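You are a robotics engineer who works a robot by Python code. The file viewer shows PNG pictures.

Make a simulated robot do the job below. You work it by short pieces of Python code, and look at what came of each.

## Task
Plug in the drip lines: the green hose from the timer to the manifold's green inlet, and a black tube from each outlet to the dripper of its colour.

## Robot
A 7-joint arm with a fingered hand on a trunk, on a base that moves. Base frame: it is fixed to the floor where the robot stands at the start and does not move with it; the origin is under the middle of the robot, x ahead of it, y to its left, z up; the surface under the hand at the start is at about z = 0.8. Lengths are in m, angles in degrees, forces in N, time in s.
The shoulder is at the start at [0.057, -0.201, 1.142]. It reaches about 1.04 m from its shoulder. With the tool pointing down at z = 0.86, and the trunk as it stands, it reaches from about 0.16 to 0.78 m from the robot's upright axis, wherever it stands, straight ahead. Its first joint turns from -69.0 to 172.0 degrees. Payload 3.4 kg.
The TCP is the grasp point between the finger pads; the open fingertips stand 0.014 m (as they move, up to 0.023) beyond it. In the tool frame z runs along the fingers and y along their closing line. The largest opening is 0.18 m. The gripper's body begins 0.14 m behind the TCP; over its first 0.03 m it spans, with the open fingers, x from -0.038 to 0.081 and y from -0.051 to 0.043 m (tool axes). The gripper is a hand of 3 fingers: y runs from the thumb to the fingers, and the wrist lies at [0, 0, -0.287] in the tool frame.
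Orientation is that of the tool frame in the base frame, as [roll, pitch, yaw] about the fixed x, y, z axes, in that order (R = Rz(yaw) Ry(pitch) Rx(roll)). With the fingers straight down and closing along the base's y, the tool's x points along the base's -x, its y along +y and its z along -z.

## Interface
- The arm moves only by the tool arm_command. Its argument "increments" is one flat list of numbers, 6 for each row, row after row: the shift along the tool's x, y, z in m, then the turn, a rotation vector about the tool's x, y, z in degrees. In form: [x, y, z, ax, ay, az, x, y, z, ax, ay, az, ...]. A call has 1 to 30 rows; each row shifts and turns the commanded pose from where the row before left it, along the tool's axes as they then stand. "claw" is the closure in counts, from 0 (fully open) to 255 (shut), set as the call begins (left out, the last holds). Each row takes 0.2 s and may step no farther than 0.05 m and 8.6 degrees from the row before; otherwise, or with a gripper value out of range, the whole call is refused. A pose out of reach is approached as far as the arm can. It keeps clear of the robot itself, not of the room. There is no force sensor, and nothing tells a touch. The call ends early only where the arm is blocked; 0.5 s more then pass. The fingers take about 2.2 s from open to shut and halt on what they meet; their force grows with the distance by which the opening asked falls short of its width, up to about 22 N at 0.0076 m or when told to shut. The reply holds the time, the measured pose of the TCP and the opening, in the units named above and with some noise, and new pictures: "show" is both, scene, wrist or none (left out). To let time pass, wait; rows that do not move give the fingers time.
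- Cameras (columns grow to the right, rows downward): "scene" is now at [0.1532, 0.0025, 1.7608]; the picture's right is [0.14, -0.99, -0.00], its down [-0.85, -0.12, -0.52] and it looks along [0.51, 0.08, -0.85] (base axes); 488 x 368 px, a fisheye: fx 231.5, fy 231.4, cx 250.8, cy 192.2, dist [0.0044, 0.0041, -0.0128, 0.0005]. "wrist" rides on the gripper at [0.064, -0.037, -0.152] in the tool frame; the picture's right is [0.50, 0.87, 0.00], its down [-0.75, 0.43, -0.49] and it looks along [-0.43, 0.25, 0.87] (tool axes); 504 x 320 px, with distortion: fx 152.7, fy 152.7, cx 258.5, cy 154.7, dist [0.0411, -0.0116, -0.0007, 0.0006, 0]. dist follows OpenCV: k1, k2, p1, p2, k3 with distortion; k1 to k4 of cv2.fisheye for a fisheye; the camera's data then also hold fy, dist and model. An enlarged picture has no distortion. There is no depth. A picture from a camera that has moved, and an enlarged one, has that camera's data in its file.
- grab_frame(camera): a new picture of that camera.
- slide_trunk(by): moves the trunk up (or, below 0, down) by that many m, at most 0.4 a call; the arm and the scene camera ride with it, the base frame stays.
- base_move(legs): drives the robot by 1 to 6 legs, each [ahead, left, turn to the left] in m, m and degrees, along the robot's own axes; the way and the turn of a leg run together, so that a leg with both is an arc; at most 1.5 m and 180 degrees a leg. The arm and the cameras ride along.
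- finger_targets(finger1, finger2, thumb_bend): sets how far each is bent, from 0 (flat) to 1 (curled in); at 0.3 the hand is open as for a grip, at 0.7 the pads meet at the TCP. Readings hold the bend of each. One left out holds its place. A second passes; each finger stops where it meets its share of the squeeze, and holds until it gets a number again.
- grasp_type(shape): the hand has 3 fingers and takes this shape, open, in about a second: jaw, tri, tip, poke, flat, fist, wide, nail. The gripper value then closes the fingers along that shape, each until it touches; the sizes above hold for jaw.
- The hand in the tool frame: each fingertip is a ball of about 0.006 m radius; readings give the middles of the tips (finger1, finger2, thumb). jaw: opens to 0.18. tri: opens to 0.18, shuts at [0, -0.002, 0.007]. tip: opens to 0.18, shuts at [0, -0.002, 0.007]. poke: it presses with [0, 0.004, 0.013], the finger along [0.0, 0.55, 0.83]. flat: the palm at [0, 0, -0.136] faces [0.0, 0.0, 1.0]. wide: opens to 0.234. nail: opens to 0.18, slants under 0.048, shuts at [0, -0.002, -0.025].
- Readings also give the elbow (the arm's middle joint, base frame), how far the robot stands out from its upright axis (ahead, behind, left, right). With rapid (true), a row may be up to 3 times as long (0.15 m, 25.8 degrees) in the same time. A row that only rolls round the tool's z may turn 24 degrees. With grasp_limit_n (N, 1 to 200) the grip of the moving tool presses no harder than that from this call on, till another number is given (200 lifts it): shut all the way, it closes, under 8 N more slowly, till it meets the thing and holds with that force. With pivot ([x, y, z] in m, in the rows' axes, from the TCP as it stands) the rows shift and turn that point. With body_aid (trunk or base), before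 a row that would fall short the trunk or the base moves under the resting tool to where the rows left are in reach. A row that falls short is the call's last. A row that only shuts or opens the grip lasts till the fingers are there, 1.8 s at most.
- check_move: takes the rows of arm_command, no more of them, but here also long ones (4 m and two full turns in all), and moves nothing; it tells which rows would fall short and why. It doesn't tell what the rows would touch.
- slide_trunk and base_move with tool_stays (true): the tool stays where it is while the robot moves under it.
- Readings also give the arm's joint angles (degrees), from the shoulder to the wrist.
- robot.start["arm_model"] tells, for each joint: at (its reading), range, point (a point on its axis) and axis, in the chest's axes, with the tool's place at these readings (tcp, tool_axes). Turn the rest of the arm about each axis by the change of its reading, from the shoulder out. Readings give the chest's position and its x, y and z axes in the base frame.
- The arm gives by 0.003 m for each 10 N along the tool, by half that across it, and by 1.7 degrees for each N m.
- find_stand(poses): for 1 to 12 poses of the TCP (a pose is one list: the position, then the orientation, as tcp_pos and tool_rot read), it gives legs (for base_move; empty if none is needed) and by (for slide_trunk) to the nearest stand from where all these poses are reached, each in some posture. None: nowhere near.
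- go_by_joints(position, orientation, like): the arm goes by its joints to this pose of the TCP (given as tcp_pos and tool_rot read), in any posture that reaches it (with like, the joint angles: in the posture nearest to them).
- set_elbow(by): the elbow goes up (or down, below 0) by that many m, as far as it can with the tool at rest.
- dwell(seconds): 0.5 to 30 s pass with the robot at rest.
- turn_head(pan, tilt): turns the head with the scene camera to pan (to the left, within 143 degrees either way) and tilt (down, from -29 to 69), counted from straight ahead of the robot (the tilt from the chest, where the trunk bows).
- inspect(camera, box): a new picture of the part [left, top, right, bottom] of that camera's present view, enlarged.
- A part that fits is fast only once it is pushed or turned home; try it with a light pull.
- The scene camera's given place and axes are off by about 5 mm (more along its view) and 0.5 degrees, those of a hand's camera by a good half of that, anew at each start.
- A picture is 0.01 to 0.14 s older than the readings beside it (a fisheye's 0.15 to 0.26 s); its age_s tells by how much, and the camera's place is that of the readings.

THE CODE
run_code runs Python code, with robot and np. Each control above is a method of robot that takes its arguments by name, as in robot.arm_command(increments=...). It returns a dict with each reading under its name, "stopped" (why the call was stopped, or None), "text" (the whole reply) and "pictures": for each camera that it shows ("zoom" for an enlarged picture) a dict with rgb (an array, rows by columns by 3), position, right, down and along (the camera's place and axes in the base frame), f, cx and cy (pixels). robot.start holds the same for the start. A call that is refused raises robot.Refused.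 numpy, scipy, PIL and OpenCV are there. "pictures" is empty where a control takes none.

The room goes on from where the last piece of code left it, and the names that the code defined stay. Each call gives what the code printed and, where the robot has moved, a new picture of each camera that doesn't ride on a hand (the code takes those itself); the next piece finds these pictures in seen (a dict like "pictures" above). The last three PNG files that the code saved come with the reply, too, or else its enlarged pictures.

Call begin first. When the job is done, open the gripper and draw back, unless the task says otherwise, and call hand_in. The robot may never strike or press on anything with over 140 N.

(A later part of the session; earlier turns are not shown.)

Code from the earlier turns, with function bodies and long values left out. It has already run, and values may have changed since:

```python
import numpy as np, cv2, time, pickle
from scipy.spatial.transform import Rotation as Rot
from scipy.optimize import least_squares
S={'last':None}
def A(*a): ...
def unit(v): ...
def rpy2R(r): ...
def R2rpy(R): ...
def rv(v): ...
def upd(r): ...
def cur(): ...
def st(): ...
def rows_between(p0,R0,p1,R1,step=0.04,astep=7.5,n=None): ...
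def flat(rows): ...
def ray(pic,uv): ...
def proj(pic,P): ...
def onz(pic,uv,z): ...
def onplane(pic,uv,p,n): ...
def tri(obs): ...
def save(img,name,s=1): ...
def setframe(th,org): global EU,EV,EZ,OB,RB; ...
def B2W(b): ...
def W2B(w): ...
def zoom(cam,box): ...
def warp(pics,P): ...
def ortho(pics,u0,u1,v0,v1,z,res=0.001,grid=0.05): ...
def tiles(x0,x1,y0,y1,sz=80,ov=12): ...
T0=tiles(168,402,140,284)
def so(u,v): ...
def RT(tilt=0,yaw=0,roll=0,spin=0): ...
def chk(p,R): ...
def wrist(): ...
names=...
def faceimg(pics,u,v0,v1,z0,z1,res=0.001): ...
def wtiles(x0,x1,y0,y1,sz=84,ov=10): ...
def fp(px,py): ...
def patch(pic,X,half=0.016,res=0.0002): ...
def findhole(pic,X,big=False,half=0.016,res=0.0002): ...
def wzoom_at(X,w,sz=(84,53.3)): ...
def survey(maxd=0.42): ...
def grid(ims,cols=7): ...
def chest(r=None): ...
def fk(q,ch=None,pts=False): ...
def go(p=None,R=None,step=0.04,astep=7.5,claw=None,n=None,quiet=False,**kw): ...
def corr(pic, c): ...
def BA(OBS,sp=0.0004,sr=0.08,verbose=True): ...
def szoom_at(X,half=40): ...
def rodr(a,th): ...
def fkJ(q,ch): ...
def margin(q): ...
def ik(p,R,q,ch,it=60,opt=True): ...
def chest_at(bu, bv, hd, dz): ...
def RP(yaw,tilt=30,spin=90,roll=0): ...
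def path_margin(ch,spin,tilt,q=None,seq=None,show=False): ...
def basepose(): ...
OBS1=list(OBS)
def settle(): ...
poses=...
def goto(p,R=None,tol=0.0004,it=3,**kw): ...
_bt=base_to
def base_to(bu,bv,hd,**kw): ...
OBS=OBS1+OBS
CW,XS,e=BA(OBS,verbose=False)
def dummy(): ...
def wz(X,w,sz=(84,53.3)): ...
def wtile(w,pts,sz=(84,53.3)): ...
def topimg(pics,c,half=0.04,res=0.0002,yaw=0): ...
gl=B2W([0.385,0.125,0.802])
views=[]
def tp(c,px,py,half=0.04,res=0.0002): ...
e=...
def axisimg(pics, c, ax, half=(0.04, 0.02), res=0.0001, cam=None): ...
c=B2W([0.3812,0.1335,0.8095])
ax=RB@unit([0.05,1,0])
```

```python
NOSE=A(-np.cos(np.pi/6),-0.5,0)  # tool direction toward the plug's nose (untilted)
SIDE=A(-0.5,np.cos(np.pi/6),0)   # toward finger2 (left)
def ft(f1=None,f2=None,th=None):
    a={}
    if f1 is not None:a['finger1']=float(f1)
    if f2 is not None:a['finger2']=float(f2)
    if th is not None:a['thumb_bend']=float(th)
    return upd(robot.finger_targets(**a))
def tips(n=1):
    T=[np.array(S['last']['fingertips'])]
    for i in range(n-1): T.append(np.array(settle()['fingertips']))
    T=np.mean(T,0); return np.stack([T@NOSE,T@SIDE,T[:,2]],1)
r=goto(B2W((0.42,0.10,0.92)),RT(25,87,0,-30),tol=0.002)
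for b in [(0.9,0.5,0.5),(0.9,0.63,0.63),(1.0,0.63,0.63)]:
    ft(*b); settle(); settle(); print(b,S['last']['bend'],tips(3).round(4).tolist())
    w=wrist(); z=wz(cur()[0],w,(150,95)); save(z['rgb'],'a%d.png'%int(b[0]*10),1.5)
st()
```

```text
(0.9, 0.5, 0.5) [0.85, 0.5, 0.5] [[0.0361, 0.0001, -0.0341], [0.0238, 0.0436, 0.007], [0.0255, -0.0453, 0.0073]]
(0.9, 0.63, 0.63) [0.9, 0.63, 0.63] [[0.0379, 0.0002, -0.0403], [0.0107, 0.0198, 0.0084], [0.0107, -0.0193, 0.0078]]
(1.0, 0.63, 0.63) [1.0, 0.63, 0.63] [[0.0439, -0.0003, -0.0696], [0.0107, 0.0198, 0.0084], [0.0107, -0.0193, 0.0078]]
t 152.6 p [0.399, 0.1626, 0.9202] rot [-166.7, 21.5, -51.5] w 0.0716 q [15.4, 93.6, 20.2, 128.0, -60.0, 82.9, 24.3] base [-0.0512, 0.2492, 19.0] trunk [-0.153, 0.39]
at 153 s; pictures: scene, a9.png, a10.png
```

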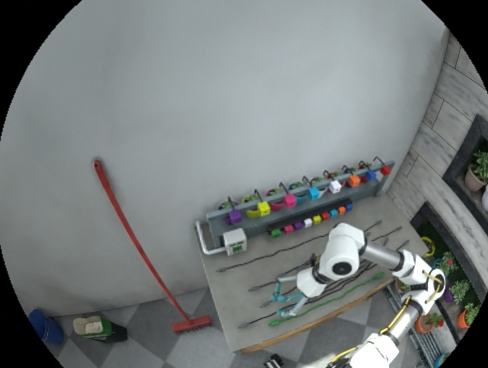

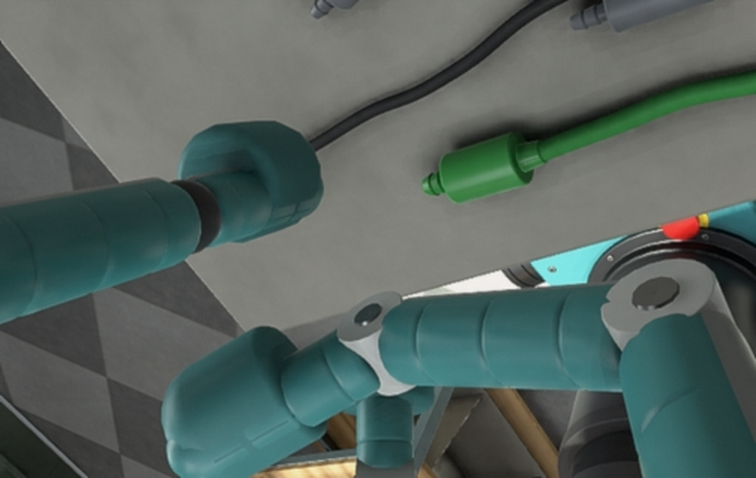

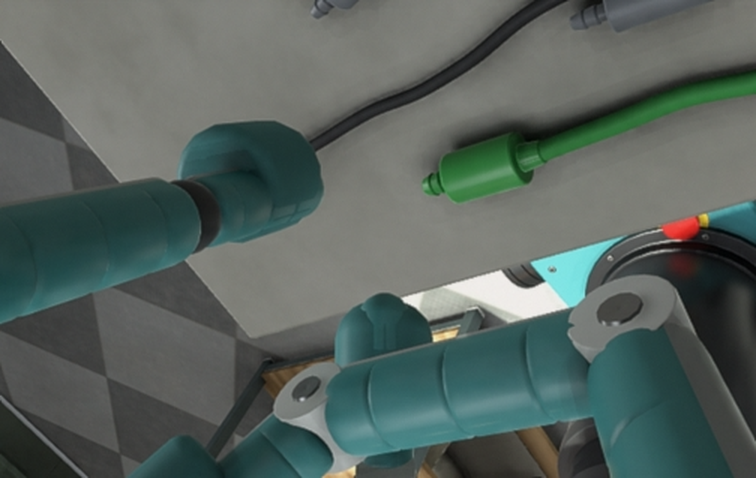

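```python
lib3=r'''
from scipy.ndimage import map_coordinates,gaussian_filter1d
MG=dict(R=0.009,L=0.029,f=0.001,nose=0.011,rn=0.0042,tail=0.008,rt=0.0047,green=True)
MB=dict(R=0.0072,L=0.029,f=0.001,nose=0.011,rn=0.003,tail=0.008,rt=0.0036,green=False)
def adir(yaw,pitch): return RB@A(np.cos(np.radians(yaw))*np.cos(np.radians(pitch)),np.sin(np.radians(yaw))*np.cos(np.radians(pitch)),np.sin(np.radians(pitch)))
def dirang(a):
    b=RB.T@a; return np.degrees(np.arctan2(b[1],b[0])),np.degrees(np.arcsin(b[2]))
def plug_edges(cam,c,a,M):
    # c: middle of the body's front face
    R,L,f=M['R'],M['L'],M['f']; d=cam-c; dp=d-(d@a)*a; D=np.linalg.norm(dp); e1=dp/D; e2=np.cross(a,e1)
    P=[];N=[];K=[]
    for sg in(1,-1):
        n=R/D*e1+sg*np.sqrt(1-(R/D)**2)*e2
        for s in np.linspace(-L+0.003,-0.003,16): P.append(c+s*a+R*n);N.append(n);K.append(0)
    for s,o in((-f,1),(-L+f,-1)):
        q0=c+s*a; side=-1 if (cam-q0)@a*o>0 else 1
        for ph in np.radians([-66,-60,-54,-48,-42,-36,36,42,48,54,60,66]):
            rad=side*np.cos(ph)*e1+np.sin(ph)*e2; q=q0+(R-f)*rad; n=unit(np.cross(np.cross(a,rad),q-cam))
            if n@a*o<0:n=-n
            P.append(q+f*n);N.append(n);K.append(1)
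    for (s,r) in M.get('sil',[]):
        for sg in(1,-1):
            n=r/D*e1+sg*np.sqrt(1-(r/D)**2)*e2; P.append(c+s*a+r*n);N.append(n);K.append(2)
    return np.array(P),np.array(N),np.array(K)
def isteal(px):
    r,g,b=px[...,0],px[...,1],px[...,2]
    return (g>1.3*r+3)&(b>0.78*g)&(b<1.3*g)
def find_edges(pic,c,a,M,rng):
    P,N,K=plug_edges(pic['position'],c,a,M); uv=proj(pic,P); nn=proj(pic,P+N*0.001)-uv; sc=np.linalg.norm(nn,axis=1); nn/=sc[:,None]
    img=pic['rgb'].astype(np.float32); H,W=img.shape[:2]; tt=np.stack([-nn[:,1],nn[:,0]],1)
    h=0.1; ts=np.arange(-rng-1.5,rng+1.5+1e-6,h); out=[]
    for i in range(len(P)):
        pts=uv[i]+ts[:,None,None]*sc[i]*nn[i]+A(-0.5,0,0.5)[None,:,None]*sc[i]*tt[i]*(1 if K[i]==0 else 0.5)
        if pts.min()<1 or pts[...,0].max()>W-2 or pts[...,1].max()>H-2: continue
        pr=np.stack([map_coordinates(img[...,k],[pts[...,1],pts[...,0]],order=1).mean(1) for k in range(3)],1)
        sg=max(1.5,0.7/sc[i]/h)
        g=gaussian_filter1d(pr,sg,axis=0,order=1); m=np.linalg.norm(g,axis=1)
        ps=gaussian_filter1d(pr,sg,axis=0); k=int(max(0.6,2.0/sc[i])/h)
        ins=ps[np.clip(np.arange(len(ts))-k,0,len(ts)-1)]; outs=ps[np.clip(np.arange(len(ts))+k,0,len(ts)-1)]
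        if M['green']: ok=(ins[:,1]>1.2*ins[:,2])&(ins[:,1]>1.2*ins[:,0])
        else: ok=(~isteal(ins))&(ins[:,2]>=0.99*ins[:,1])&(ins.max(1)<1.45*ins.min(1)+4)
        if M.get('noteal',True): ok&=~isteal(outs)
        w=m*ok*(np.abs(ts)<=rng)*np.exp(-0.5*(ts/rng)**2); w[1:-1]*=(m[1:-1]>=m[:-2])&(m[1:-1]>=m[2:])
        j=int(np.argmax(w))
        if w[j]<=0 or m[j]/h<8: continue
        dj=0.5*(m[j-1]-m[j+1])/(m[j-1]-2*m[j]+m[j+1]-1e-9)
        out.append((i,uv[i]+(ts[j]+dj*h)*sc[i]*nn[i],nn[i],sc[i]))
    return out
def fit_plug(pics,c,a,M,prior=None,rngs=(2.5,1.5,0.8,0.6),free=(),wts=None):
    M=dict(M); y0,p0=dirang(a); x=np.concatenate([W2B(c)*1000,[y0,p0],[M[k]*1000 for k in free]])
    def un(x):
        MM=dict(M); MM.update({k:x[5+i]/1000 for i,k in enumerate(free)}); return B2W(x[:3]/1000),adir(x[3],x[4]),MM
    xi=x.copy()
    for rng in rngs:
        c,a,MM=un(x); E=[find_edges(p,c,a,MM,rng) for p in pics]
        def res(x):
            c,a,MM=un(x); o=[]
            for j,(p,e) in enumerate(zip(pics,E)):
                if not e: continue
                uv=proj(p,plug_edges(p['position'],c,a,MM)[0])
                o+=[((uv[i]-q)@n)/s/(0.06+0.25/s)*(1 if wts is None else wts[j]) for i,q,n,s in e]
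            o=np.array(o); o=np.sign(o)*np.sqrt(np.log1p((o/(rng*2))**2))*rng*2
            pr=prior(c,a) if prior else []
            return np.concatenate([o,pr,(x-xi)/20])
        s=least_squares(res,x,diff_step=None); x=s.x
    c,a,MM=un(x); ne=sum(len(e) for e in E)
    sd=np.sqrt(np.diag(np.linalg.inv(s.jac.T@s.jac)))
    return dict(c=c,a=a,M=MM,E=E,n=[len(e) for e in E],rms=float(np.sqrt((s.fun[:ne]**2).mean())) if ne else 9,sd=sd,x=x)
def overlay(pic,F,j=0,size=300,span=0.07,extra=(),ctr=None):
    c,a,M=F['c'],F['a'],F['M']; m=c-0.01*a if ctr is None else ctr; u0=proj(pic,m); sc=pic['f']/((m-pic['position'])@pic['along']); k=size/(span*sc)
    T=np.array([[k,0,size/2-k*u0[0]],[0,k,size/2-k*u0[1]]]); img=cv2.warpAffine(pic['rgb'],T,(size,size),flags=cv2.INTER_CUBIC)
    def dot(uv,col,r=1):
        q=T@A(uv[0],uv[1],1); cv2.circle(img,(int(round(q[0]*8)),int(round(q[1]*8))),int(r*8),col,-1,cv2.LINE_AA,3)
    for uv in proj(pic,plug_edges(pic['position'],c,a,M)[0]): dot(uv,(255,0,0),0.7)
    if 'E' in F and j is not None:
        for e in F['E'][j]: dot(e[1],(255,255,0),0.6)
    for s in(M['nose'],-M['L']-M['tail']): dot(proj(pic,c+s*a),(255,0,255),1.3)
    for X in extra: dot(proj(pic,X),(0,255,255),1.3)
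    return img
def show(F): print('c',W2B(F['c']),'ang',np.round(dirang(F['a']),2),'n',F['n'],'rms %.2f'%F['rms'],'sd',F['sd'].round(2),F['x'][5:])
'''
open('lib3.py','w').write(lib3); exec(lib3)
w=wrist(); z4=wz(B2W([0.382,0.13,0.812]),w)
pics=[v[0] for v in views]+[z4]
F=fit_plug(pics,B2W([0.383,0.1435,0.812]),adir(87,0),MG,free=('R','L')); show(F)
for j,p in enumerate(pics): show(fit_plug([p],F['c'],F['a'],F['M']))
save(np.hstack([overlay(p,F,j) for j,p in enumerate(pics)]),'a.png')
```

```text
c [0.3836 0.1437 0.8095] ang [86.05  0.37] n [52, 47, 56, 53] rms 0.87 sd [0.07 0.08 0.2  0.26 0.71 0.02 0.07] [ 9.2528 27.2377]
c [0.3837 0.1428 0.8115] ang [85.85  2.87] n [53] rms 0.51 sd [0.18 0.74 0.73 0.53 1.74] []
c [0.3839 0.1422 0.8104] ang [85.67  1.56] n [56] rms 0.73 sd [0.24 0.22 0.61 0.92 2.14] []
c [0.3837 0.1428 0.8105] ang [86.61 -2.81] n [56] rms 0.68 sd [0.13 0.16 0.68 0.43 2.08] []
c [0.3844 0.143  0.8115] ang [85.6   1.48] n [56] rms 0.73 sd [0.22 0.22 0.51 0.9  1.89] []
at 153 s; pictures: a.png
```

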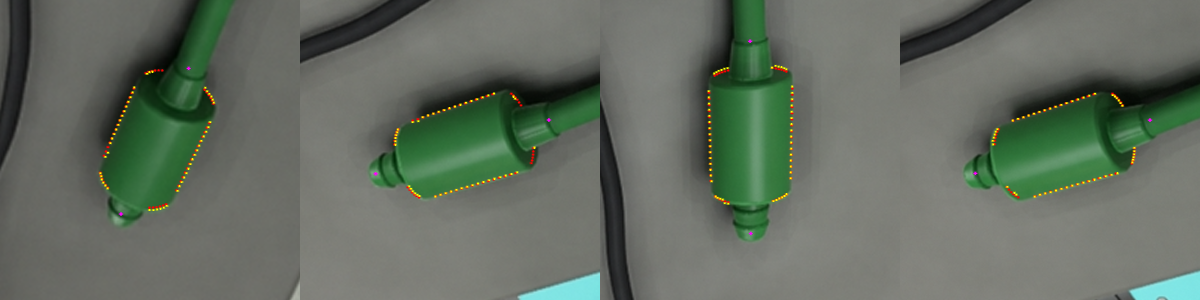

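```python
MG.update(R=0.0091,L=0.028,f=0.0012,nose=0.012)
TILT=25
def pinch_tool(M): return NOSE*0.5*(2*M['R']+0.012)/np.sqrt(3)+A(0,0,0.0078)
def grasp_pose(c,yaw,M,s=-0.0175,dz=0,tilt=None):
    R=RT(TILT if tilt is None else tilt,yaw,0,-30); q=c+s*adir(yaw,0)+dz*EZ
    return q-R@pinch_tool(M),R
c=B2W([0.3838,0.1432,0.8103]); yaw=86
p,R=grasp_pose(c,yaw,MG)
r=goto(p+0.04*EZ,R,tol=0.001)
w=wrist(); z=wz(c-0.01*adir(yaw,0),w); F=fit_plug([z],c,adir(yaw,0),MG,prior=lambda c,a:[(c[2]-0.8103)/0.0005,dirang(a)[1]/0.5]); show(F)
im=[overlay(z,F)]
p,R=grasp_pose(F['c'],dirang(F['a'])[0],MG)
r=goto(p+0.012*EZ,R,tol=0.0005,step=0.015)
r=goto(p,R,tol=0.0005,step=0.006); print(W2B(cur()[0]-p))
w=wrist(); z=wz(c-0.01*adir(yaw,0),w); F=fit_plug([z],F['c'],F['a'],MG); show(F); im.append(overlay(z,F))
save(np.hstack(im),'a.png',1.5)
```

```text
goto OFF by 0.0020 m 0.3 deg
t 156.8 p [0.361, 0.1708, 0.8543] rot [-166.9, 21.2, -52.7] w 0.0716 q [10.8, 82.6, 21.4, 137.7, -71.4, 84.8, 32.3] base [-0.0513, 0.2492, 19.0] trunk [-0.153, 0.39]
c [0.3831 0.1431 0.8104] ang [86.92 -0.2 ] n [56] rms 0.59 sd [0.1  0.17 0.21 0.26 0.45] []
goto OFF by 0.0021 m 0.3 deg
t 165.3 p [0.3581, 0.1733, 0.8148] rot [-166.7, 21.2, -51.5] w 0.0716 q [7.6, 77.4, 19.3, 138.7, -78.0, 85.1, 29.9] base [-0.0512, 0.2492, 19.0] trunk [-0.153, 0.39]
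[-0.001   0.0016  0.001 ]
c [0.3829 0.1411 0.8105] ang [88.09 -3.53] n [55] rms 0.70 sd [0.1  0.24 0.19 0.34 0.59] []
at 165 s; pictures: scene, a.png
```

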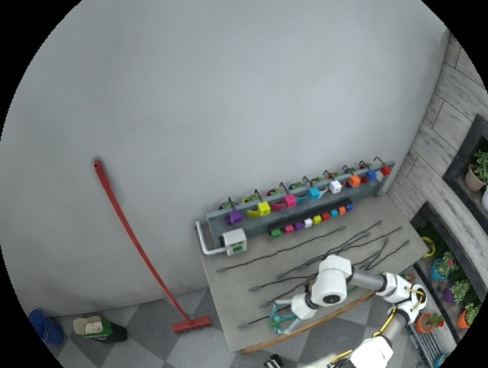

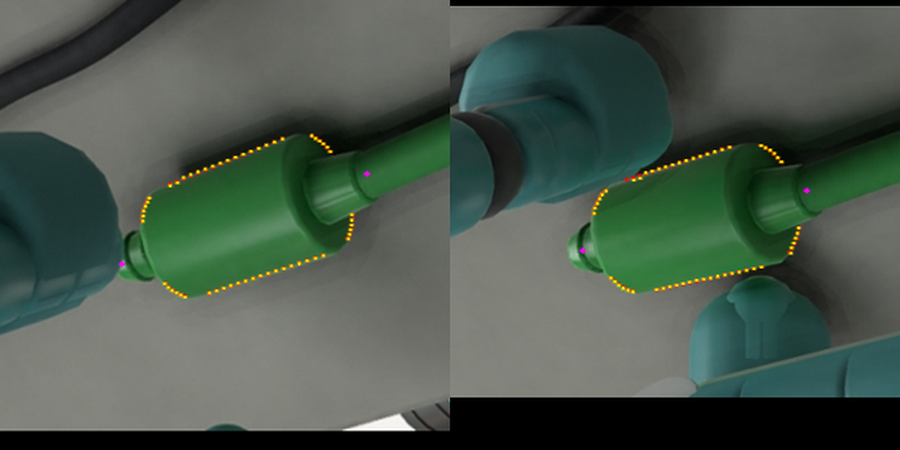

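```python
def nudge(dw,n=1,**kw):
    R=cur()[1]; return upd(robot.arm_command(increments=flat([list(R.T@np.array(dw)/n)+[0,0,0]]*n),**kw))
r=nudge(0.03*EZ,2); settle()
p0=cur()[0]; 
def rep(t): print(t,(W2B(cur()[0]-p0)*1000).round(1),S['last']['tool_rot'],S['last']['joint angles'],S['last']['time'])
rep('start')
for i in range(3): nudge(0*EZ); rep('zero')
for d in [EU]*4+[-EU]*4+[EV]*3+[-EV]*3+[EZ]*3+[-EZ]*3:
    nudge(0.001*d); rep(str(W2B(d).round()))
settle(); rep('settle')
dummy()
```

```text
start [0. 0. 0.] [-166.6, 21.2, -51.4] [10.5, 80.8, 20.7, 138.1, -72.9, 85.4, 31.1] 166.7
zero [0. 0. 0.] [-166.6, 21.2, -51.4] [10.5, 80.8, 20.7, 138.1, -72.9, 85.4, 31.1] 166.9
zero [ 0.   0.  -0.1] [-166.6, 21.2, -51.4] [10.5, 80.8, 20.7, 138.1, -72.9, 85.4, 31.1] 167.2
zero [ 0.   0.  -0.1] [-166.6, 21.2, -51.4] [10.5, 80.8, 20.7, 138.1, -72.9, 85.4, 31.1] 167.5
[ 1. -0.  0.] [ 2.3 -1.4  0.5] [-166.9, 21.2, -51.4] [10.6, 81.3, 20.2, 138.0, -72.9, 84.9, 30.9] 168.0
[ 1. -0.  0.] [ 4.1 -2.3  0.4] [-166.7, 21.2, -51.5] [10.7, 81.4, 20.2, 137.7, -72.8, 84.8, 30.8] 168.4
[ 1. -0.  0.] [ 4.1 -1.7  0.3] [-166.7, 21.2, -51.5] [10.8, 81.9, 19.8, 137.5, -72.7, 84.3, 30.6] 168.9
[ 1. -0.  0.] [ 6.5 -3.1  1.4] [-166.7, 21.2, -51.5] [10.8, 82.1, 19.7, 137.3, -72.6, 84.2, 30.4] 169.4
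[-1.  0.  0.] [ 5.7 -1.6  0.5] [-166.7, 21.2, -51.5] [10.8, 82.0, 19.7, 137.4, -72.6, 84.3, 30.5] 169.8
[-1.  0.  0.] [ 4.  -2.   1.4] [-166.7, 21.2, -51.5] [10.8, 81.4, 20.2, 137.7, -72.6, 85.0, 30.8] 170.3
[-1.  0.  0.] [ 2.6 -1.5  1.5] [-166.7, 21.2, -51.5] [10.7, 81.3, 20.3, 137.9, -72.7, 85.1, 30.9] 170.8
[-1.  0.  0.] [ 1.4 -1.3 -1. ] [-166.7, 21.2, -51.5] [10.7, 81.1, 20.4, 138.0, -72.8, 85.2, 31.0] 171.3
[-0.  1.  0.] [ 1.8 -1.   0.8] [-166.7, 21.2, -51.5] [10.8, 81.4, 20.1, 138.0, -72.8, 84.7, 31.0] 171.8
[-0.  1.  0.] [ 2.7 -0.7  1.2] [-166.7, 21.2, -51.5] [10.9, 82.0, 19.8, 138.0, -72.6, 84.2, 31.0] 172.3
[-0.  1.  0.] [3.8 0.7 0.8] [-166.8, 21.1, -51.5] [11.0, 82.7, 19.2, 138.0, -72.5, 83.3, 31.1] 173.0
[ 0. -1.  0.] [3.1 0.4 1. ] [-166.7, 21.4, -51.4] [10.9, 82.0, 19.6, 138.0, -72.7, 84.0, 31.0] 173.6
[ 0. -1.  0.] [ 2.5 -0.8  0. ] [-166.7, 21.5, -51.4] [10.7, 81.4, 19.9, 137.9, -72.8, 84.6, 30.9] 174.2
[ 0. -1.  0.] [ 2.6 -1.8  0. ] [-166.7, 21.5, -51.4] [10.7, 81.0, 20.3, 137.9, -72.8, 85.1, 30.9] 174.7
[0. 0. 1.] [ 2.6 -1.8  0.1] [-166.7, 21.5, -51.4] [10.7, 81.0, 20.3, 137.9, -72.8, 85.1, 30.9] 175.0
[0. 0. 1.] [ 1.7 -1.   2.3] [-166.7, 21.4, -51.4] [10.9, 81.3, 20.4, 137.8, -72.4, 85.2, 30.9] 175.8
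[0. 0. 1.] [ 1.3 -0.9  2.5] [-166.7, 21.5, -51.4] [10.9, 81.2, 20.5, 137.8, -72.4, 85.3, 31.0] 176.3
[ 0.  0. -1.] [ 2.3 -1.7  0.9] [-166.7, 21.5, -51.4] [10.9, 81.4, 20.2, 138.0, -72.5, 84.8, 31.1] 176.9
[ 0.  0. -1.] [ 2.3 -1.7  0.7] [-166.7, 21.5, -51.4] [10.9, 81.4, 20.2, 138.0, -72.5, 84.8, 31.1] 177.2
[ 0.  0. -1.] [ 1.7 -1.6  0.6] [-166.7, 21.5, -51.4] [10.8, 81.1, 20.1, 138.0, -72.8, 84.9, 31.0] 177.8
settle [ 1.6 -1.5  0.5] [-166.7, 21.5, -51.4] [10.8, 81.1, 20.1, 138.0, -72.8, 84.9, 31.0] 178.3
at 178 s; pictures: scene, d.png
```

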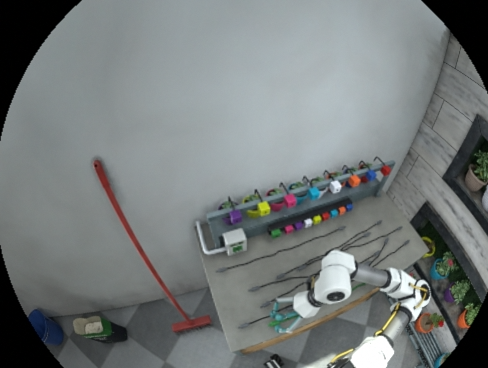

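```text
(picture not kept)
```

```python
def fine(p,R=None,tol=0.0005,it=8,gain=0.6,W=None,verbose=False):
    p=np.array(p,float); W=np.eye(3) if W is None else W
    for i in range(it+1):
        p1,R1=cur(); e=p-p1; ew=W@e
        rot=np.zeros(3) if R is None else np.degrees(Rot.from_matrix(R1.T@R).as_rotvec())
        if verbose: print('  e',(RB.T@e*1000).round(1),rot.round(1))
        if (np.linalg.norm(ew)<tol and np.linalg.norm(rot)<0.8) or i==it: break
        if np.linalg.norm(e)>0.012: print('fine: too far',e); return False
        if np.linalg.norm(rot)<0.5: rot=rot*0
        r=upd(robot.arm_command(increments=[float(x) for x in list(R1.T@(gain*ew))+list(np.clip(0.7*rot,-4,4))]))
        if r['stopped']: return False
    return np.linalg.norm(ew)<tol
def goto(p,R=None,tol=0.001,it=5,**kw):
    p=np.array(p,float); R=cur()[1] if R is None else R
    r=go(p,R,quiet=True,**kw)
    if r['stopped']: r['ok']=False; return r
    p1,R1=cur(); e=np.linalg.norm(p1-p); ea=np.degrees(Rot.from_matrix(R1.T@R).magnitude())
    if 0.004<e<0.025 and ea<5:
        settle(); kw.pop('n',None); kw.pop('claw',None); go(p,R,quiet=True,**kw)
    if e<0.025 and ea<5: fine(p,R,tol,it)
    r=S['last']; p1,R1=cur(); e=np.linalg.norm(p1-p); ea=np.degrees(Rot.from_matrix(R1.T@R).magnitude())
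    r['ok']=(e<max(0.003,2*tol) and ea<1.5 and not r['stopped'])
    if not r['ok']: print('goto OFF by %.4f m %.1f deg'%(e,ea)); st()
    return r
c=B2W([0.3832,0.1428,0.8104]); yaw=86.7
p,R=grasp_pose(c,yaw,MG)
r=goto(p+0.01*EZ,R,step=0.015); r=goto(p,R,tol=0.0006,step=0.005); print(W2B(cur()[0]-p))
print(tips(2))
r=ft(None,0.70,0.70); print(r['text']); settle(); print(S['last']['bend'],tips(3))
w=wrist(); z=wz(c-0.01*adir(yaw,0),w); F=fit_plug([z],c,adir(yaw,0),MG); show(F); im=[overlay(z,F)]
def inhand(F,tcp=None):
    p,R=tcp or cur(); return R.T@(F['c']-p),R.T@F['a']
def fromhand(H,tcp=None):
    p,R=tcp or cur(); return p+R@H[0],R@H[1]
H=inhand(F)
r=nudge(0.03*EZ,5); settle(); print(S['last']['bend'],tips(3))
c1,a1=fromhand(H); w=wrist(); z=wz(c1-0.01*a1,w); F=fit_plug([z],c1,a1,MG); show(F); print(W2B(c1),dirang(a1)); im.append(overlay(z,F))
zs=szoom_at(c1); im.append(overlay(zs,F,None,span=0.12))
save(np.hstack(im),'a.png',1.4)
```

```text
[-0.0008  0.0001 -0.0008]
[[ 0.0439 -0.0003 -0.0696]
 [ 0.0107  0.0198  0.0084]
 [ 0.0107 -0.0193  0.0078]]
time: 184.9
tcp_pos: [0.3591, 0.1724, 0.8156]
tool_rot: [-166.6, 21.4, -51.9]
width: 0.073
shape: fingers
bend: [1.0, 0.65, 0.69]
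fingertips: [[-0.0379, -0.0222, -0.0696], [-0.0127, 0.0106, 0.011], [0.0002, -0.0124, 0.0083]]
joint angles: [7.9, 76.5, 19.5, 138.6, -78.2, 85.7, 30.3]
elbow: [0.25, -0.2603, 0.9576]
trunk travel left (down, up): [-0.153, 0.39]
robot x, y, heading: [-0.0512, 0.2492, 19.0]
stands out: [0.433, 0.289, 0.271, 0.664]
chest position: [0.0302, 0.2679, 1.046]
chest axes: [[0.9094, 0.3143, -0.2724], [-0.3253, 0.9456, 0.0053], [0.2593, 0.0838, 0.9622]]
head pan, tilt: [-30.0, 48.0]
[1.0, 0.64, 0.69] [[ 0.0439 -0.0003 -0.0696]
 [ 0.0059  0.0175  0.0108]
 [ 0.0059 -0.0078  0.0083]]
c [0.3856 0.1306 0.8175] ang [ 98.24 -18.36] n [22] rms 1.12 sd [0.66 1.25 1.09 0.63 1.14] []
[1.0, 0.63, 0.7] [[ 0.0439 -0.0003 -0.0696]
 [ 0.0056  0.0207  0.0128]
 [ 0.0032 -0.0051  0.0069]]
c [0.3757 0.1467 0.8329] ang [101.79  -6.86] n [19] rms 1.12 sd [1.75 3.31 2.86 1.28 2.67] []
[0.3862 0.1323 0.845 ] (np.float64(98.46403261943867), np.float64(-18.279886823492298))
at 190 s; pictures: scene, a.png
```

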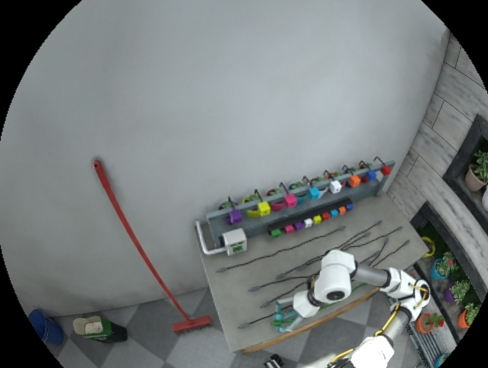

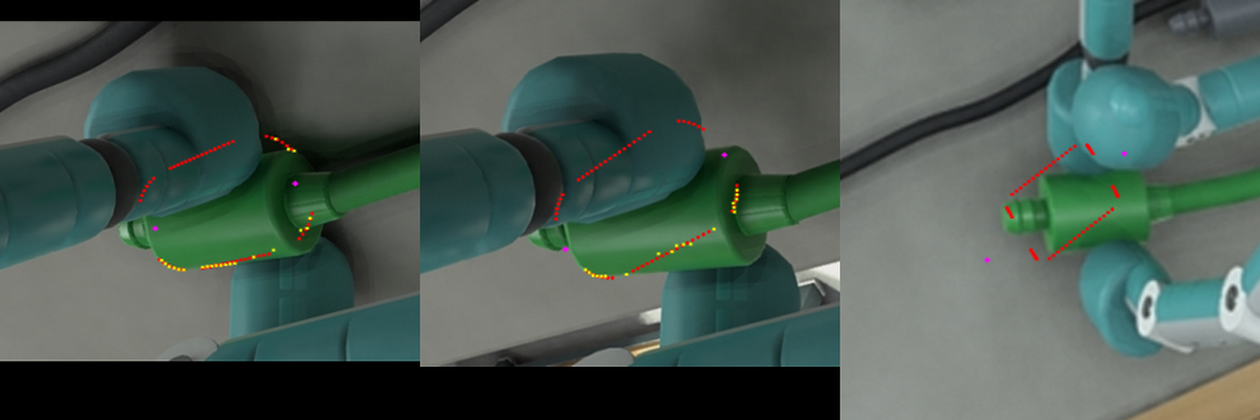

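```python
SK={}
for i,n in enumerate(names[2:10]): SK[n]=B2W([0.7014-0.00008*i,-0.0683-0.04603*i,0.8424+0.00007*i])
for i,n in enumerate(names[10:]): SK[n]=B2W([0.7022-0.0002*i,0.1514-0.1001*i,1.0326+0.00012*i])
SK['G']=B2W([0.7016,-0.0085,0.8423]); SK['T']=B2W([0.7018,0.16,0.8423])
def scene_obs(ns,CS,pics=None):
    s=robot.grab_frame(camera='scene')['pictures']['scene']; zs=list(pics or []); out=[]
    for n in ns:
        z=None
        for zz in zs:
            uv=proj(corr(zz,CS),SK[n])
            if 40<uv[0]<448 and 40<uv[1]<448: z=zz
        if z is None:
            if pics: continue
            uv=proj(corr(s,CS),SK[n]); z=zoom('scene',[uv[0]-38,uv[1]-38,uv[0]+38,uv[1]+38]); zs.append(z)
        zc=corr(z,CS); Q,sc,img=findhole(zc,SK[n],n in 'TG',half=0.022)
        if sc>0.75: out.append(dict(n=n,pic={k:v for k,v in z.items() if k!='rgb'},uv=proj(zc,Q),sc=sc))
    return out
def fit_scene(obs,C0=np.zeros(6),sp=0.006,sr=0.6):
    def res(c): return np.concatenate([proj(corr(o['pic'],c),SK[o['n']])-o['uv'] for o in obs]+[(c[:3]-C0[:3])/sp*0.4,(c[3:]-C0[3:])/sr*0.4])
    s=least_squares(res,C0,loss='soft_l1',f_scale=0.7,x_scale='jac'); return s.x,s.fun[:-6].reshape(-1,2)
o1=scene_obs(names,np.zeros(6)); o0=scene_obs(names,np.zeros(6),T0)
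for oo in(o0,o1,o0+o1):
    oo=[o for o in oo if o['n']!='T']; CS,e=fit_scene(oo); print(len(oo),CS,np.sqrt((e**2).mean()))
for oo in(o0,o1):
    c1,e=fit_scene([o for o in oo if o['n']!='T'])
    for o in oo:
        if o['n'] in 'TG': print(o['n'],W2B(onplane(corr(o['pic'],c1),o['uv'],SK['G'],EU)))
for th in (0.68,0.665):
    ft(None,None,th); settle(); print(S['last']['bend'],tips(3)[1:].round(4).tolist())
c1=cur()[0]+cur()[1]@pinch_tool(MG)
w=wrist(); z=wz(c1,w); zs=corr(szoom_at(c1,30),CS)
F=dict(c=c1+0.0175*adir(88,0),a=adir(88,0),M=MG)
save(np.hstack([overlay(z,F,None),overlay(zs,F,None)]),'a.png',1.4)
```

```text
17 [-0.0031 -0.0005  0.0029 -0.0437 -0.0458  0.0606] 0.14922066750238508
17 [-0.0036  0.0007  0.0024  0.0025 -0.0063  0.0613] 0.19744122047927368
34 [-0.0028  0.0009  0.0018  0.026  -0.0672  0.0674] 0.28290273320248754
T [0.7016 0.1611 0.843 ]
G [ 0.7016 -0.009   0.8424]
T [0.7016 0.1614 0.843 ]
G [ 0.7016 -0.0092  0.8421]
[1.0, 0.63, 0.68] [[0.0056, 0.0207, 0.0128], [0.0053, -0.0101, 0.0075]]
[1.0, 0.63, 0.66] [[0.0056, 0.0207, 0.0128], [0.008, -0.0137, 0.0067]]
at 194 s; pictures: scene, a.png
```

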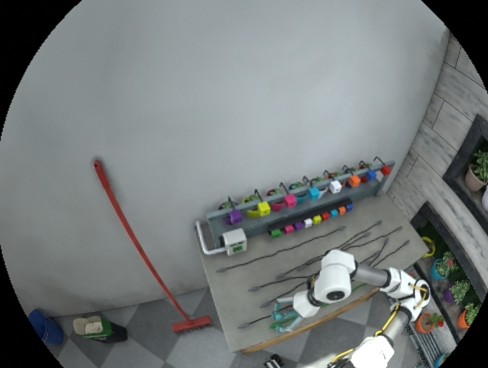

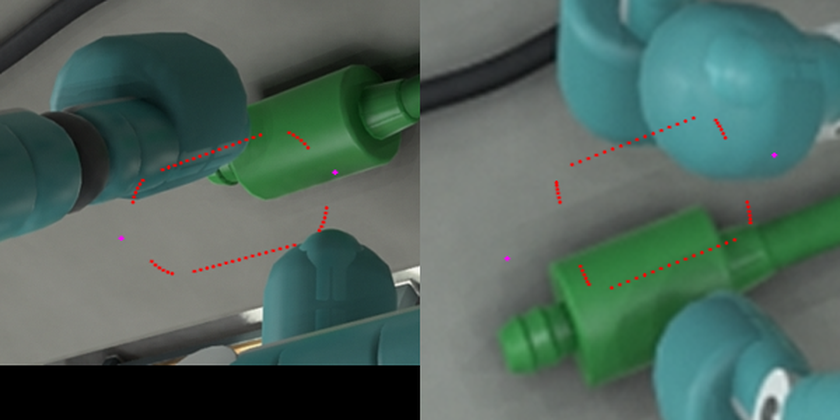

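```python
lib4=r'''
def finger_caps():
    p,R=cur(); T=np.array(S['last']['fingertips']); out=[]
    for i,az in enumerate((30,150,270)):
        if T[i,2]<-0.015: continue
        e=A(np.cos(np.radians(az)),np.sin(np.radians(az)),0); an=np.radians(38 if i==2 else 30)
        l=np.sin(an)*e-np.cos(an)*A(0,0,1); n=np.cos(an)*e+np.sin(an)*A(0,0,1)
        out.append((p+R@(T[i]+0.005*n+0.005*l),p+R@(T[i]+0.005*n+0.016*l),0.0128))
        out.append((p+R@(T[i]+0.002*n+0.016*l),p+R@(T[i]+0.002*n+0.07*l),0.008))
    return out
def occluded(cam,P,caps):
    m=np.zeros(len(P),bool)
    d=cam-P; d/=np.linalg.norm(d,axis=1)[:,None]
    for a,b,r in caps:
        for t in np.linspace(0,1,8):
            q=a+t*(b-a)-P; s=np.maximum((q*d).sum(1),0); m|=np.linalg.norm(q-s[:,None]*d,axis=1)<r
    return m
_find_edges=find_edges
def find_edges(pic,c,a,M,rng):
    E=_find_edges(pic,c,a,dict(M,noteal='caps' not in pic),rng)
    if 'caps' in pic:
        m=occluded(pic['position'],plug_edges(pic['position'],c,a,M)[0],pic['caps']); E=[e for e in E if not m[e[0]]]
    return E
def wview(X,sz=(84,53.3)):
    w=wrist(); z=wz(X,w,sz)
    if z is not None: z['caps']=finger_caps(); z['tcp']=cur()
    return z
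def sview(X,half=38):
    z=corr(szoom_at(X,half),CS); z['caps']=finger_caps(); return z
def search_plug(pics,c,a,M,zfix=None,span=0.008,yaws=(-12,-6,0,6,12),step=0.002,pitches=(0,)):
    # coarse search by edge strength
    best=[]; y0,p0=dirang(a); G=[]
    for p in pics:
        g=cv2.GaussianBlur(p['rgb'].astype(np.float32),(0,0),max(1.0,0.0005*p['f']/np.linalg.norm(c-p['position'])))
        G.append((cv2.Sobel(g,cv2.CV_32F,1,0),cv2.Sobel(g,cv2.CV_32F,0,1),g))
    gs=np.arange(-span,span+1e-9,step/2); D=np.array([x*EU+y*EV for x in gs for y in gs])
    for dy in yaws:
      for dp in pitches:
        aa=adir(y0+dy,p0+dp); tot=np.zeros(len(D))
        for p,(gx,gy,g) in zip(pics,G):
            P,N,K=plug_edges(p['position'],c,aa,M); nn=proj(p,P+N*0.001)-proj(p,P); sc=np.linalg.norm(nn,axis=1)[:,None]; nn/=sc
            uv=proj(p,(P[None]+D[:,None]).reshape(-1,3)).reshape(len(D),-1,2); H,W=gx.shape[:2]
            ui=uv-nn*sc*1.5
            x=uv[...,0].round().astype(int).clip(0,W-1); y=uv[...,1].round().astype(int).clip(0,H-1)
            ins=g[ui[...,1].round().astype(int).clip(0,H-1),ui[...,0].round().astype(int).clip(0,W-1)]
            if M['green']: ok=(ins[...,1]>1.2*ins[...,2])&(ins[...,1]>1.2*ins[...,0])
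            else: ok=(~isteal(ins))&(ins[...,2]>=0.99*ins[...,1])&(ins.max(-1)<1.45*ins.min(-1)+4)
            m=np.linalg.norm(gx[y,x]*nn[None,:,0:1]+gy[y,x]*nn[None,:,1:2],axis=-1)
            tot+=(np.sqrt(np.minimum(m,80))*ok).mean(1)
        j=int(np.argmax(tot)); best.append((tot[j],c+D[j],aa))
    best.sort(key=lambda t:-t[0]); return best[0][1],best[0][2],best[0][0]
ZT=0.8012
def locate(c,a,M,span=0.008,yaws=(-12,-6,0,6,12),z=None):
    z=wview(c-0.01*a) if z is None else z; c=c.copy(); c[2]=ZT+M['R']
    c,a,sc=search_plug([z],c,adir(dirang(a)[0],0),M,span=span,yaws=yaws)
    F=fit_plug([z],c,a,M,prior=lambda c,a:[(c[2]-ZT-M['R'])/0.001,dirang(a)[1]/1.0],rngs=(1.2,0.8,0.6)); F['pic']=z; return F
'''
open('lib4.py','w').write(lib4); exec(lib4)
CS,e=fit_scene([o for o in o1 if o['n']!='T']); SK['T']=B2W([0.7018,0.1615,0.8427]); SK['G']=B2W([0.7016,-0.009,0.8423])
ft(None,0.61,0.61)
F=locate(c,adir(90,0),MG,span=0.014); show(F); im=[overlay(F['pic'],F)]
p,R=grasp_pose(F['c'],dirang(F['a'])[0],MG)
r=goto(p+0.015*EZ,R,step=0.015); F=locate(F['c'],F['a'],MG,span=0.004); show(F); im.append(overlay(F['pic'],F))
save(np.hstack(im),'a.png',1.2); print(tips(1))
```

```text
c [0.3765 0.1443 0.8112] ang [89.56 -0.78] n [56] rms 0.63 sd [0.11 0.22 0.22 0.33 0.64] []
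c [0.3771 0.1437 0.8102] ang [89.3  -0.81] n [56] rms 0.70 sd [0.11 0.22 0.2  0.33 0.65] []
[[ 0.0439 -0.0003 -0.0696]
 [ 0.0136  0.0231  0.007 ]
 [ 0.0135 -0.0235  0.0074]]
at 198 s; pictures: scene, a.png
```

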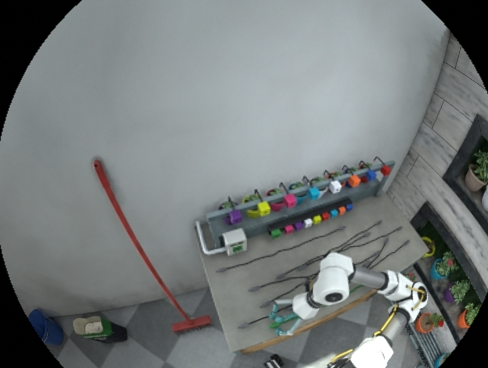

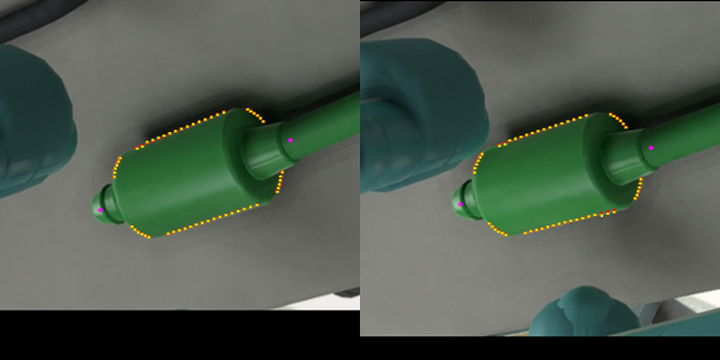

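```python
def held(c,a,M,scene=True,rngs=(2.5,1.5,0.8,0.6),wts=None):
    m=c-0.008*a; pics=[wview(m)]+([sview(m,30)] if scene else [])
    F=fit_plug(pics,c,a,M,rngs=rngs,prior=lambda cc,aa:list((cc-c)/0.004)+list((aa-a)/0.15),wts=wts); F['pics']=pics; F['H']=inhand(F); return F
def ov(F,**kw): return [overlay(p,F,j,**kw) for j,p in enumerate(F['pics'])]
c,a=F['c'].copy(),adir(dirang(F['a'])[0],0); c[2]=ZT+MG['R']
p,R=grasp_pose(c,dirang(a)[0],MG,s=-0.016)
r=goto(p,R,tol=0.0007,step=0.005); print(W2B(cur()[0]-p))
ft(None,0.645,0.645); print(tips(1)[1:])
ft(None,0.71,0.662); print(S['last']['bend'],tips(2)[1:])
F=held(c,a,MG); show(F); im=ov(F); H=F['H']
r=nudge(0.03*EZ,5); settle(); print(S['last']['bend'],tips(3)[1:])
c1,a1=fromhand(H); F=held(c1,a1,MG); show(F); print(W2B(c1),dirang(a1)); im+=ov(F)
save(np.hstack(im),'a.png',1.1)
```

```text
[ 0.0005 -0.0015 -0.0007]
[[ 0.0094  0.0172  0.0075]
 [ 0.0096 -0.0171  0.0066]]
[1.0, 0.67, 0.66] [[ 0.0014  0.0149  0.0095]
 [ 0.0067 -0.0116  0.0067]]
c [0.3757 0.1432 0.8101] ang [91.35  1.59] n [31, 18] rms 0.79 sd [0.09 0.07 0.12 0.35 0.51] []
[1.0, 0.67, 0.66] [[ 0.0017  0.0148  0.0093]
 [ 0.007  -0.0112  0.0059]]
c [0.3735 0.1433 0.8366] ang [94.31  5.26] n [29, 29] rms 0.72 sd [0.08 0.05 0.13 0.32 0.56] []
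[0.3745 0.1433 0.8378] (np.float64(91.45633780461937), np.float64(1.3288329979784252))
at 207 s; pictures: scene, a.png
```

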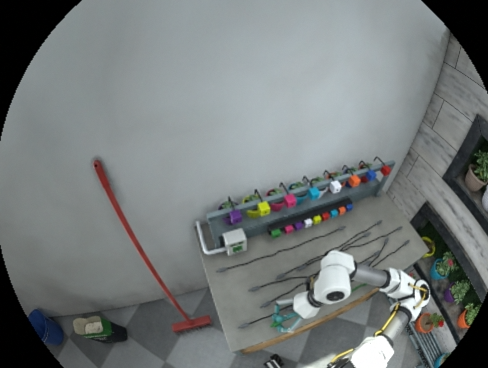

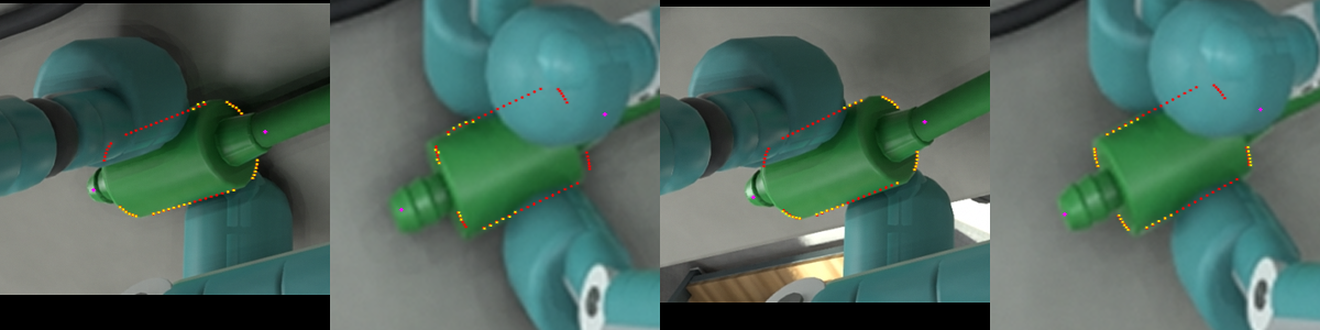

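```python
H=F['H']
def pose_for(H,c,a,roll=0,tilt=None):
    # tool pose that puts the held plug's front at c with axis a, staying near the nominal tool orientation
    y,pt=dirang(a); R0=RT(TILT if tilt is None else tilt,y,roll,-30); a0=R0@H[1]; w=np.cross(a0,a); s=np.linalg.norm(w)
    R=Rot.from_rotvec(w/max(s,1e-9)*np.arctan2(s,a0@a)).as_matrix()@R0
    return c-R@H[0],R
r=nudge(0.06*EZ,3)
r=go(B2W([0.45,0.13,0.92]),RT(TILT,65,0,-30),step=0.02,astep=5); st()
r=base_to(0.0,0.44,10,tool_stays=True); st(); print(tips(1)[1:])
r=upd(robot.turn_head(pan=-35,tilt=45))
p,R=pose_for(H,SK['T']-0.07*EU+0.03*EZ,EU); chk(p,R)
r=go(p,R,step=0.02,astep=5); st(); settle(); print(tips(2)[1:])
c1,a1=fromhand(H); F=held(c1,a1,MG); show(F); print(W2B(c1),dirang(a1))
save(np.hstack(ov(F)+[overlay(F['pics'][1],F,None,span=0.2)]),'a.png',1.2)
```

```text
t 209.9 p [0.4253, 0.1971, 0.9208] rot [-166.5, 21.4, -73.6] w 0.0703 q [13.3, 104.4, 20.3, 131.4, -63.5, 68.5, 49.4] base [-0.0513, 0.2492, 19.0] trunk [-0.153, 0.39]
base [ 0.      0.4346 10.03  ]
t 216.0 p [0.4245, 0.1971, 0.9215] rot [-166.8, 21.2, -73.6] w 0.0703 q [5.5, 67.7, 52.1, 119.0, -75.9, 115.0, 30.3] base [-0.0671, 0.4298, 18.9] trunk [-0.153, 0.389]
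[[ 0.0017  0.0148  0.0093]
 [ 0.007  -0.0112  0.0059]]
every row is in reach
t 221.1 p [0.5743, 0.2502, 0.882] rot [-169.6, 17.3, -144.0] w 0.0703 q [-16.2, 102.5, 43.7, 114.9, -90.5, 82.7, 108.1] base [-0.0671, 0.4298, 18.9] trunk [-0.153, 0.389]
[[ 0.0002  0.0141  0.009 ]
 [ 0.007  -0.0112  0.0059]]
c [0.6306 0.163  0.8738] ang [13.   -6.99] n [22, 9] rms 1.05 sd [0.13 0.13 0.2  0.37 0.6 ] []
[0.6325 0.1598 0.8732] (np.float64(0.24096478555483425), np.float64(0.36125626724300897))
at 222 s; pictures: scene, a.png
```

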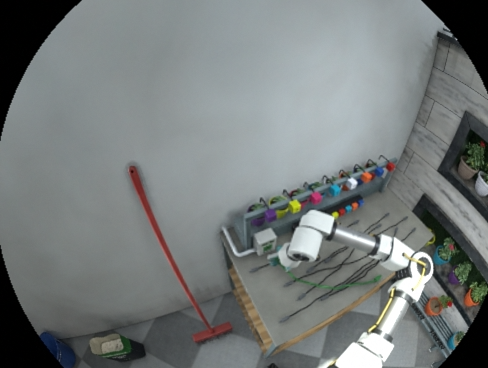

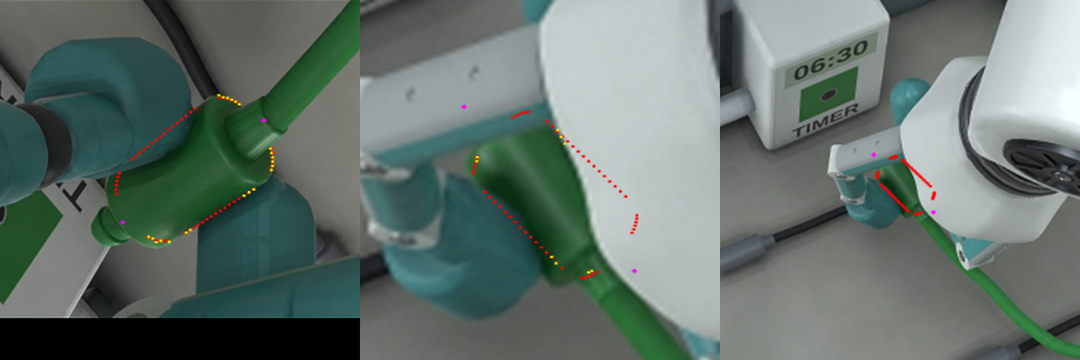

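```python
print(W2B(S['last']['elbow']))
r=upd(robot.set_elbow(by=0.2)); st(); print(W2B(r['elbow']))
def tipdir():
    T=np.array(S['last']['fingertips']); d=unit(T[1]-T[2]); return T,d
# guess: plug square to the line between the two tips
def guessH(H,M,s=-0.018):
    T,d=tipdir(); a=unit(H[1]-d*(H[1]@d)); return (T[1]+T[2])/2-s*a,a
H=guessH(H,MG); print(H,dirang(fromhand(H)[1]))
p,R=pose_for(H,SK['T']-0.06*EU+0.01*EZ,EU,roll=25); chk(p,R)
r=go(p,R,step=0.02,astep=4); st(); settle(); print(tips(2)[1:])
c1,a1=fromhand(H); F=held(c1,a1,MG); show(F); print(W2B(c1),dirang(a1))
save(np.hstack(ov(F)+[overlay(F['pics'][1],F,None,span=0.2)]),'a.png',1.3)
```

```text
[ 0.2697 -0.0939  1.1277]
t 224.2 p [0.574, 0.2503, 0.8815] rot [-169.6, 16.9, -144.5] w 0.0703 q [9.1, 136.8, -7.0, 116.0, -63.5, 44.6, 98.2] base [-0.0672, 0.4298, 18.9] trunk [-0.159, 0.383]
[0.2365 0.0051 1.3231]
(array([-0.0199, -0.0056,  0.0138]), array([-0.8924, -0.2797,  0.3542])) (np.float64(6.8041684879608795), np.float64(-1.4647759483995242))
every row is in reach
t 227.0 p [0.5855, 0.2537, 0.8573] rot [165.5, 24.9, -160.2] w 0.0703 q [20.6, 115.8, -19.1, 111.0, -55.5, 43.9, 89.8] base [-0.0672, 0.4299, 18.9] trunk [-0.159, 0.383]
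[[-0.0013  0.0135  0.0079]
 [ 0.007  -0.0112  0.0059]]
c [0.6435 0.165  0.8511] ang [6.68 5.98] n [20, 19] rms 0.80 sd [0.07 0.12 0.14 0.52 0.57] []
[0.6419 0.163  0.8523] (np.float64(0.43597924134211874), np.float64(0.06859063894631191))
at 228 s; pictures: scene, a.png
```

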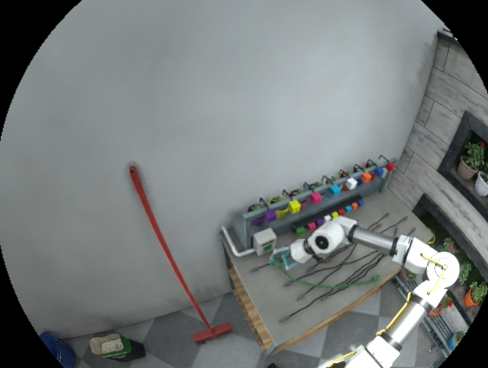

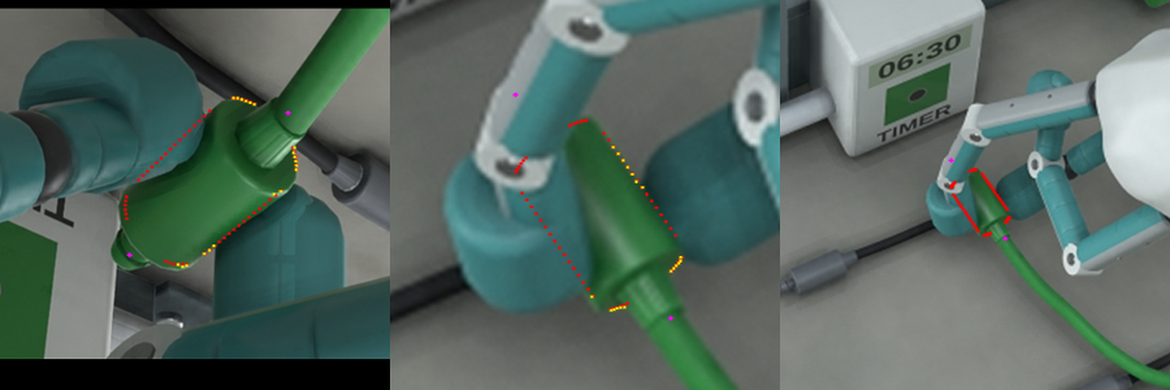

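```python
H=F['H']
p,R=pose_for(H,B2W([0.605,0.19,0.845]),adir(35,0),roll=0)
r=go(p,R,step=0.02,astep=5)
c1,a1=fromhand(H); print(W2B(c1),dirang(a1))
T=np.array(S['last']['fingertips']); print((T@cur()[1].T+cur()[0])[:,2])
r=nudge((ZT+MG['R']+0.002-c1[2])*EZ,6); print((T@cur()[1].T+cur()[0])[:,2])
ft(None,0.62,0.62); c1,a1=fromhand(H)
r=nudge(0.05*EZ,3); settle()
F=locate(c1,a1,MG,span=0.014,yaws=range(-20,41,8)); show(F)
def bench(u0=0.30,u1=0.76,v0=-0.72,v1=0.34,res=0.001,z=0.804):
    s=corr(robot.grab_frame(camera='scene')['pictures']['scene'],CS)
    U,V=np.meshgrid(np.linspace(u0,u1,12),np.linspace(v0,v1,24)); uv=proj(s,B2W(np.stack([U.ravel(),V.ravel(),np.full(U.size,z)],1)))
    x0,y0=uv.min(0)-3; x1,y1=uv.max(0)+3; sz=80; ov_=14; pics=[]
    nx=max(1,int(np.ceil((x1-x0-ov_)/(sz-ov_)))); ny=max(1,int(np.ceil((y1-y0-ov_)/(sz-ov_))))
    for y in (np.linspace(y0,y1-sz,ny) if ny>1 else [(y0+y1-sz)/2]):
        for x in (np.linspace(x0,x1-sz,nx) if nx>1 else [(x0+x1-sz)/2]):
            if ((uv[:,0]>x)&(uv[:,0]<x+sz)&(uv[:,1]>y)&(uv[:,1]<y+sz)).any():
                xx=np.clip(x,0,488-sz); yy=np.clip(y,0,368-sz); pics.append(corr(zoom('scene',[xx,yy,xx+sz,yy+sz]),CS))
    S['bench']=pics
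    return ortho(pics,u0,u1,v0,v1,z,res)
save(overlay(F['pic'],F),'a.png'); save(bench(),'o.png')
```

```text
[0.6053 0.1914 0.8448] (np.float64(34.72129903590731), np.float64(-0.018249863190669815))
[0.9336 0.8455 0.8504]
[0.9014 0.8134 0.8183]
c [0.6011 0.1953 0.8116] ang [42.81 -2.35] n [56] rms 0.79 sd [0.15 0.19 0.32 0.22 0.79] []
at 239 s; pictures: scene, a.png, o.png
```

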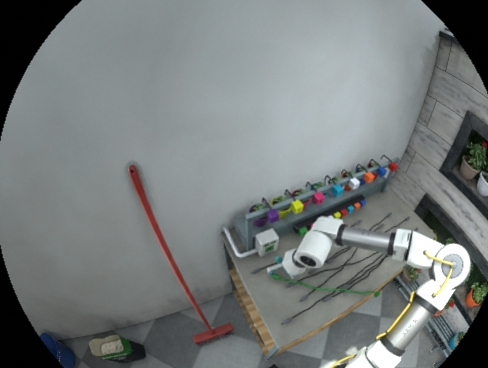

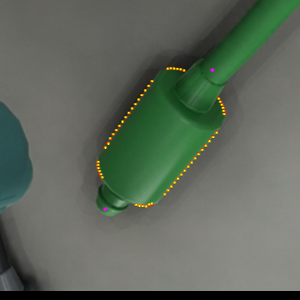

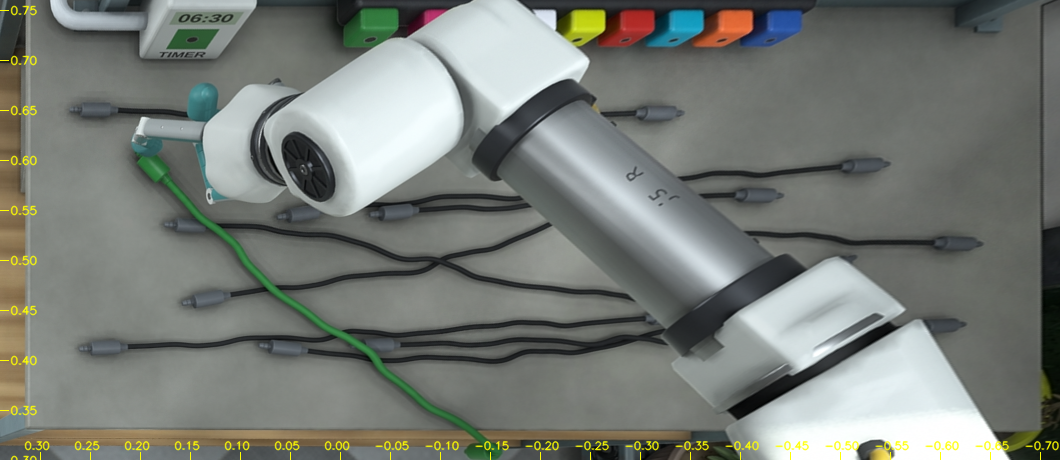

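```python
NOSE=A(-1,0,0); SIDE=A(0,1,0); SPIN=0
r=nudge(0.02*EZ,1)
ft(0.8,0.6,0.55); ft(0.62,0.62,0.55); ft(0.69,0.69,0.59); settle(); T=tips(3); print(S['last']['bend'],T)
def grasp_pose(c,yaw,M,s=-0.018,dz=0,tilt=None,gap=0.0015,yf=0.0045):
    R=RT(TILT if tilt is None else tilt,yaw,0,0); q=c+s*adir(yaw,0)+dz*EZ
    return q-R@A(0,yf-0.006-M['R']-gap,0.0072),R
TILT=27
c,a=F['c'].copy(),adir(dirang(F['a'])[0],0); c[2]=ZT+MG['R']
p,R=grasp_pose(c,dirang(a)[0],MG,dz=0.001,yf=T[:2,1].mean())
r=goto(p+0.03*EZ,R,step=0.02); st()
F=locate(c,a,MG,span=0.004); show(F); save(np.hstack([overlay(F['pic'],F),overlay(sview(c),F,None,span=0.15)]),'a.png',1.2)
```

```text
[0.69, 0.69, 0.59] [[-0.0075  0.004   0.0079]
 [ 0.0083  0.0037  0.0061]
 [-0.0001 -0.0309  0.0068]]
t 248.5 p [0.5402, 0.2775, 0.8487] rot [-179.9, 27.0, -128.4] w 0.0213 q [28.0, 115.2, -20.9, 119.3, -63.3, 46.1, 72.1] base [-0.0633, 0.4317, 18.8] trunk [-0.152, 0.39]
c [0.6    0.1944 0.8129] ang [43.53 -2.51] n [52] rms 0.85 sd [0.22 0.27 0.27 0.18 0.61] []
at 248 s; pictures: scene, a.png
```

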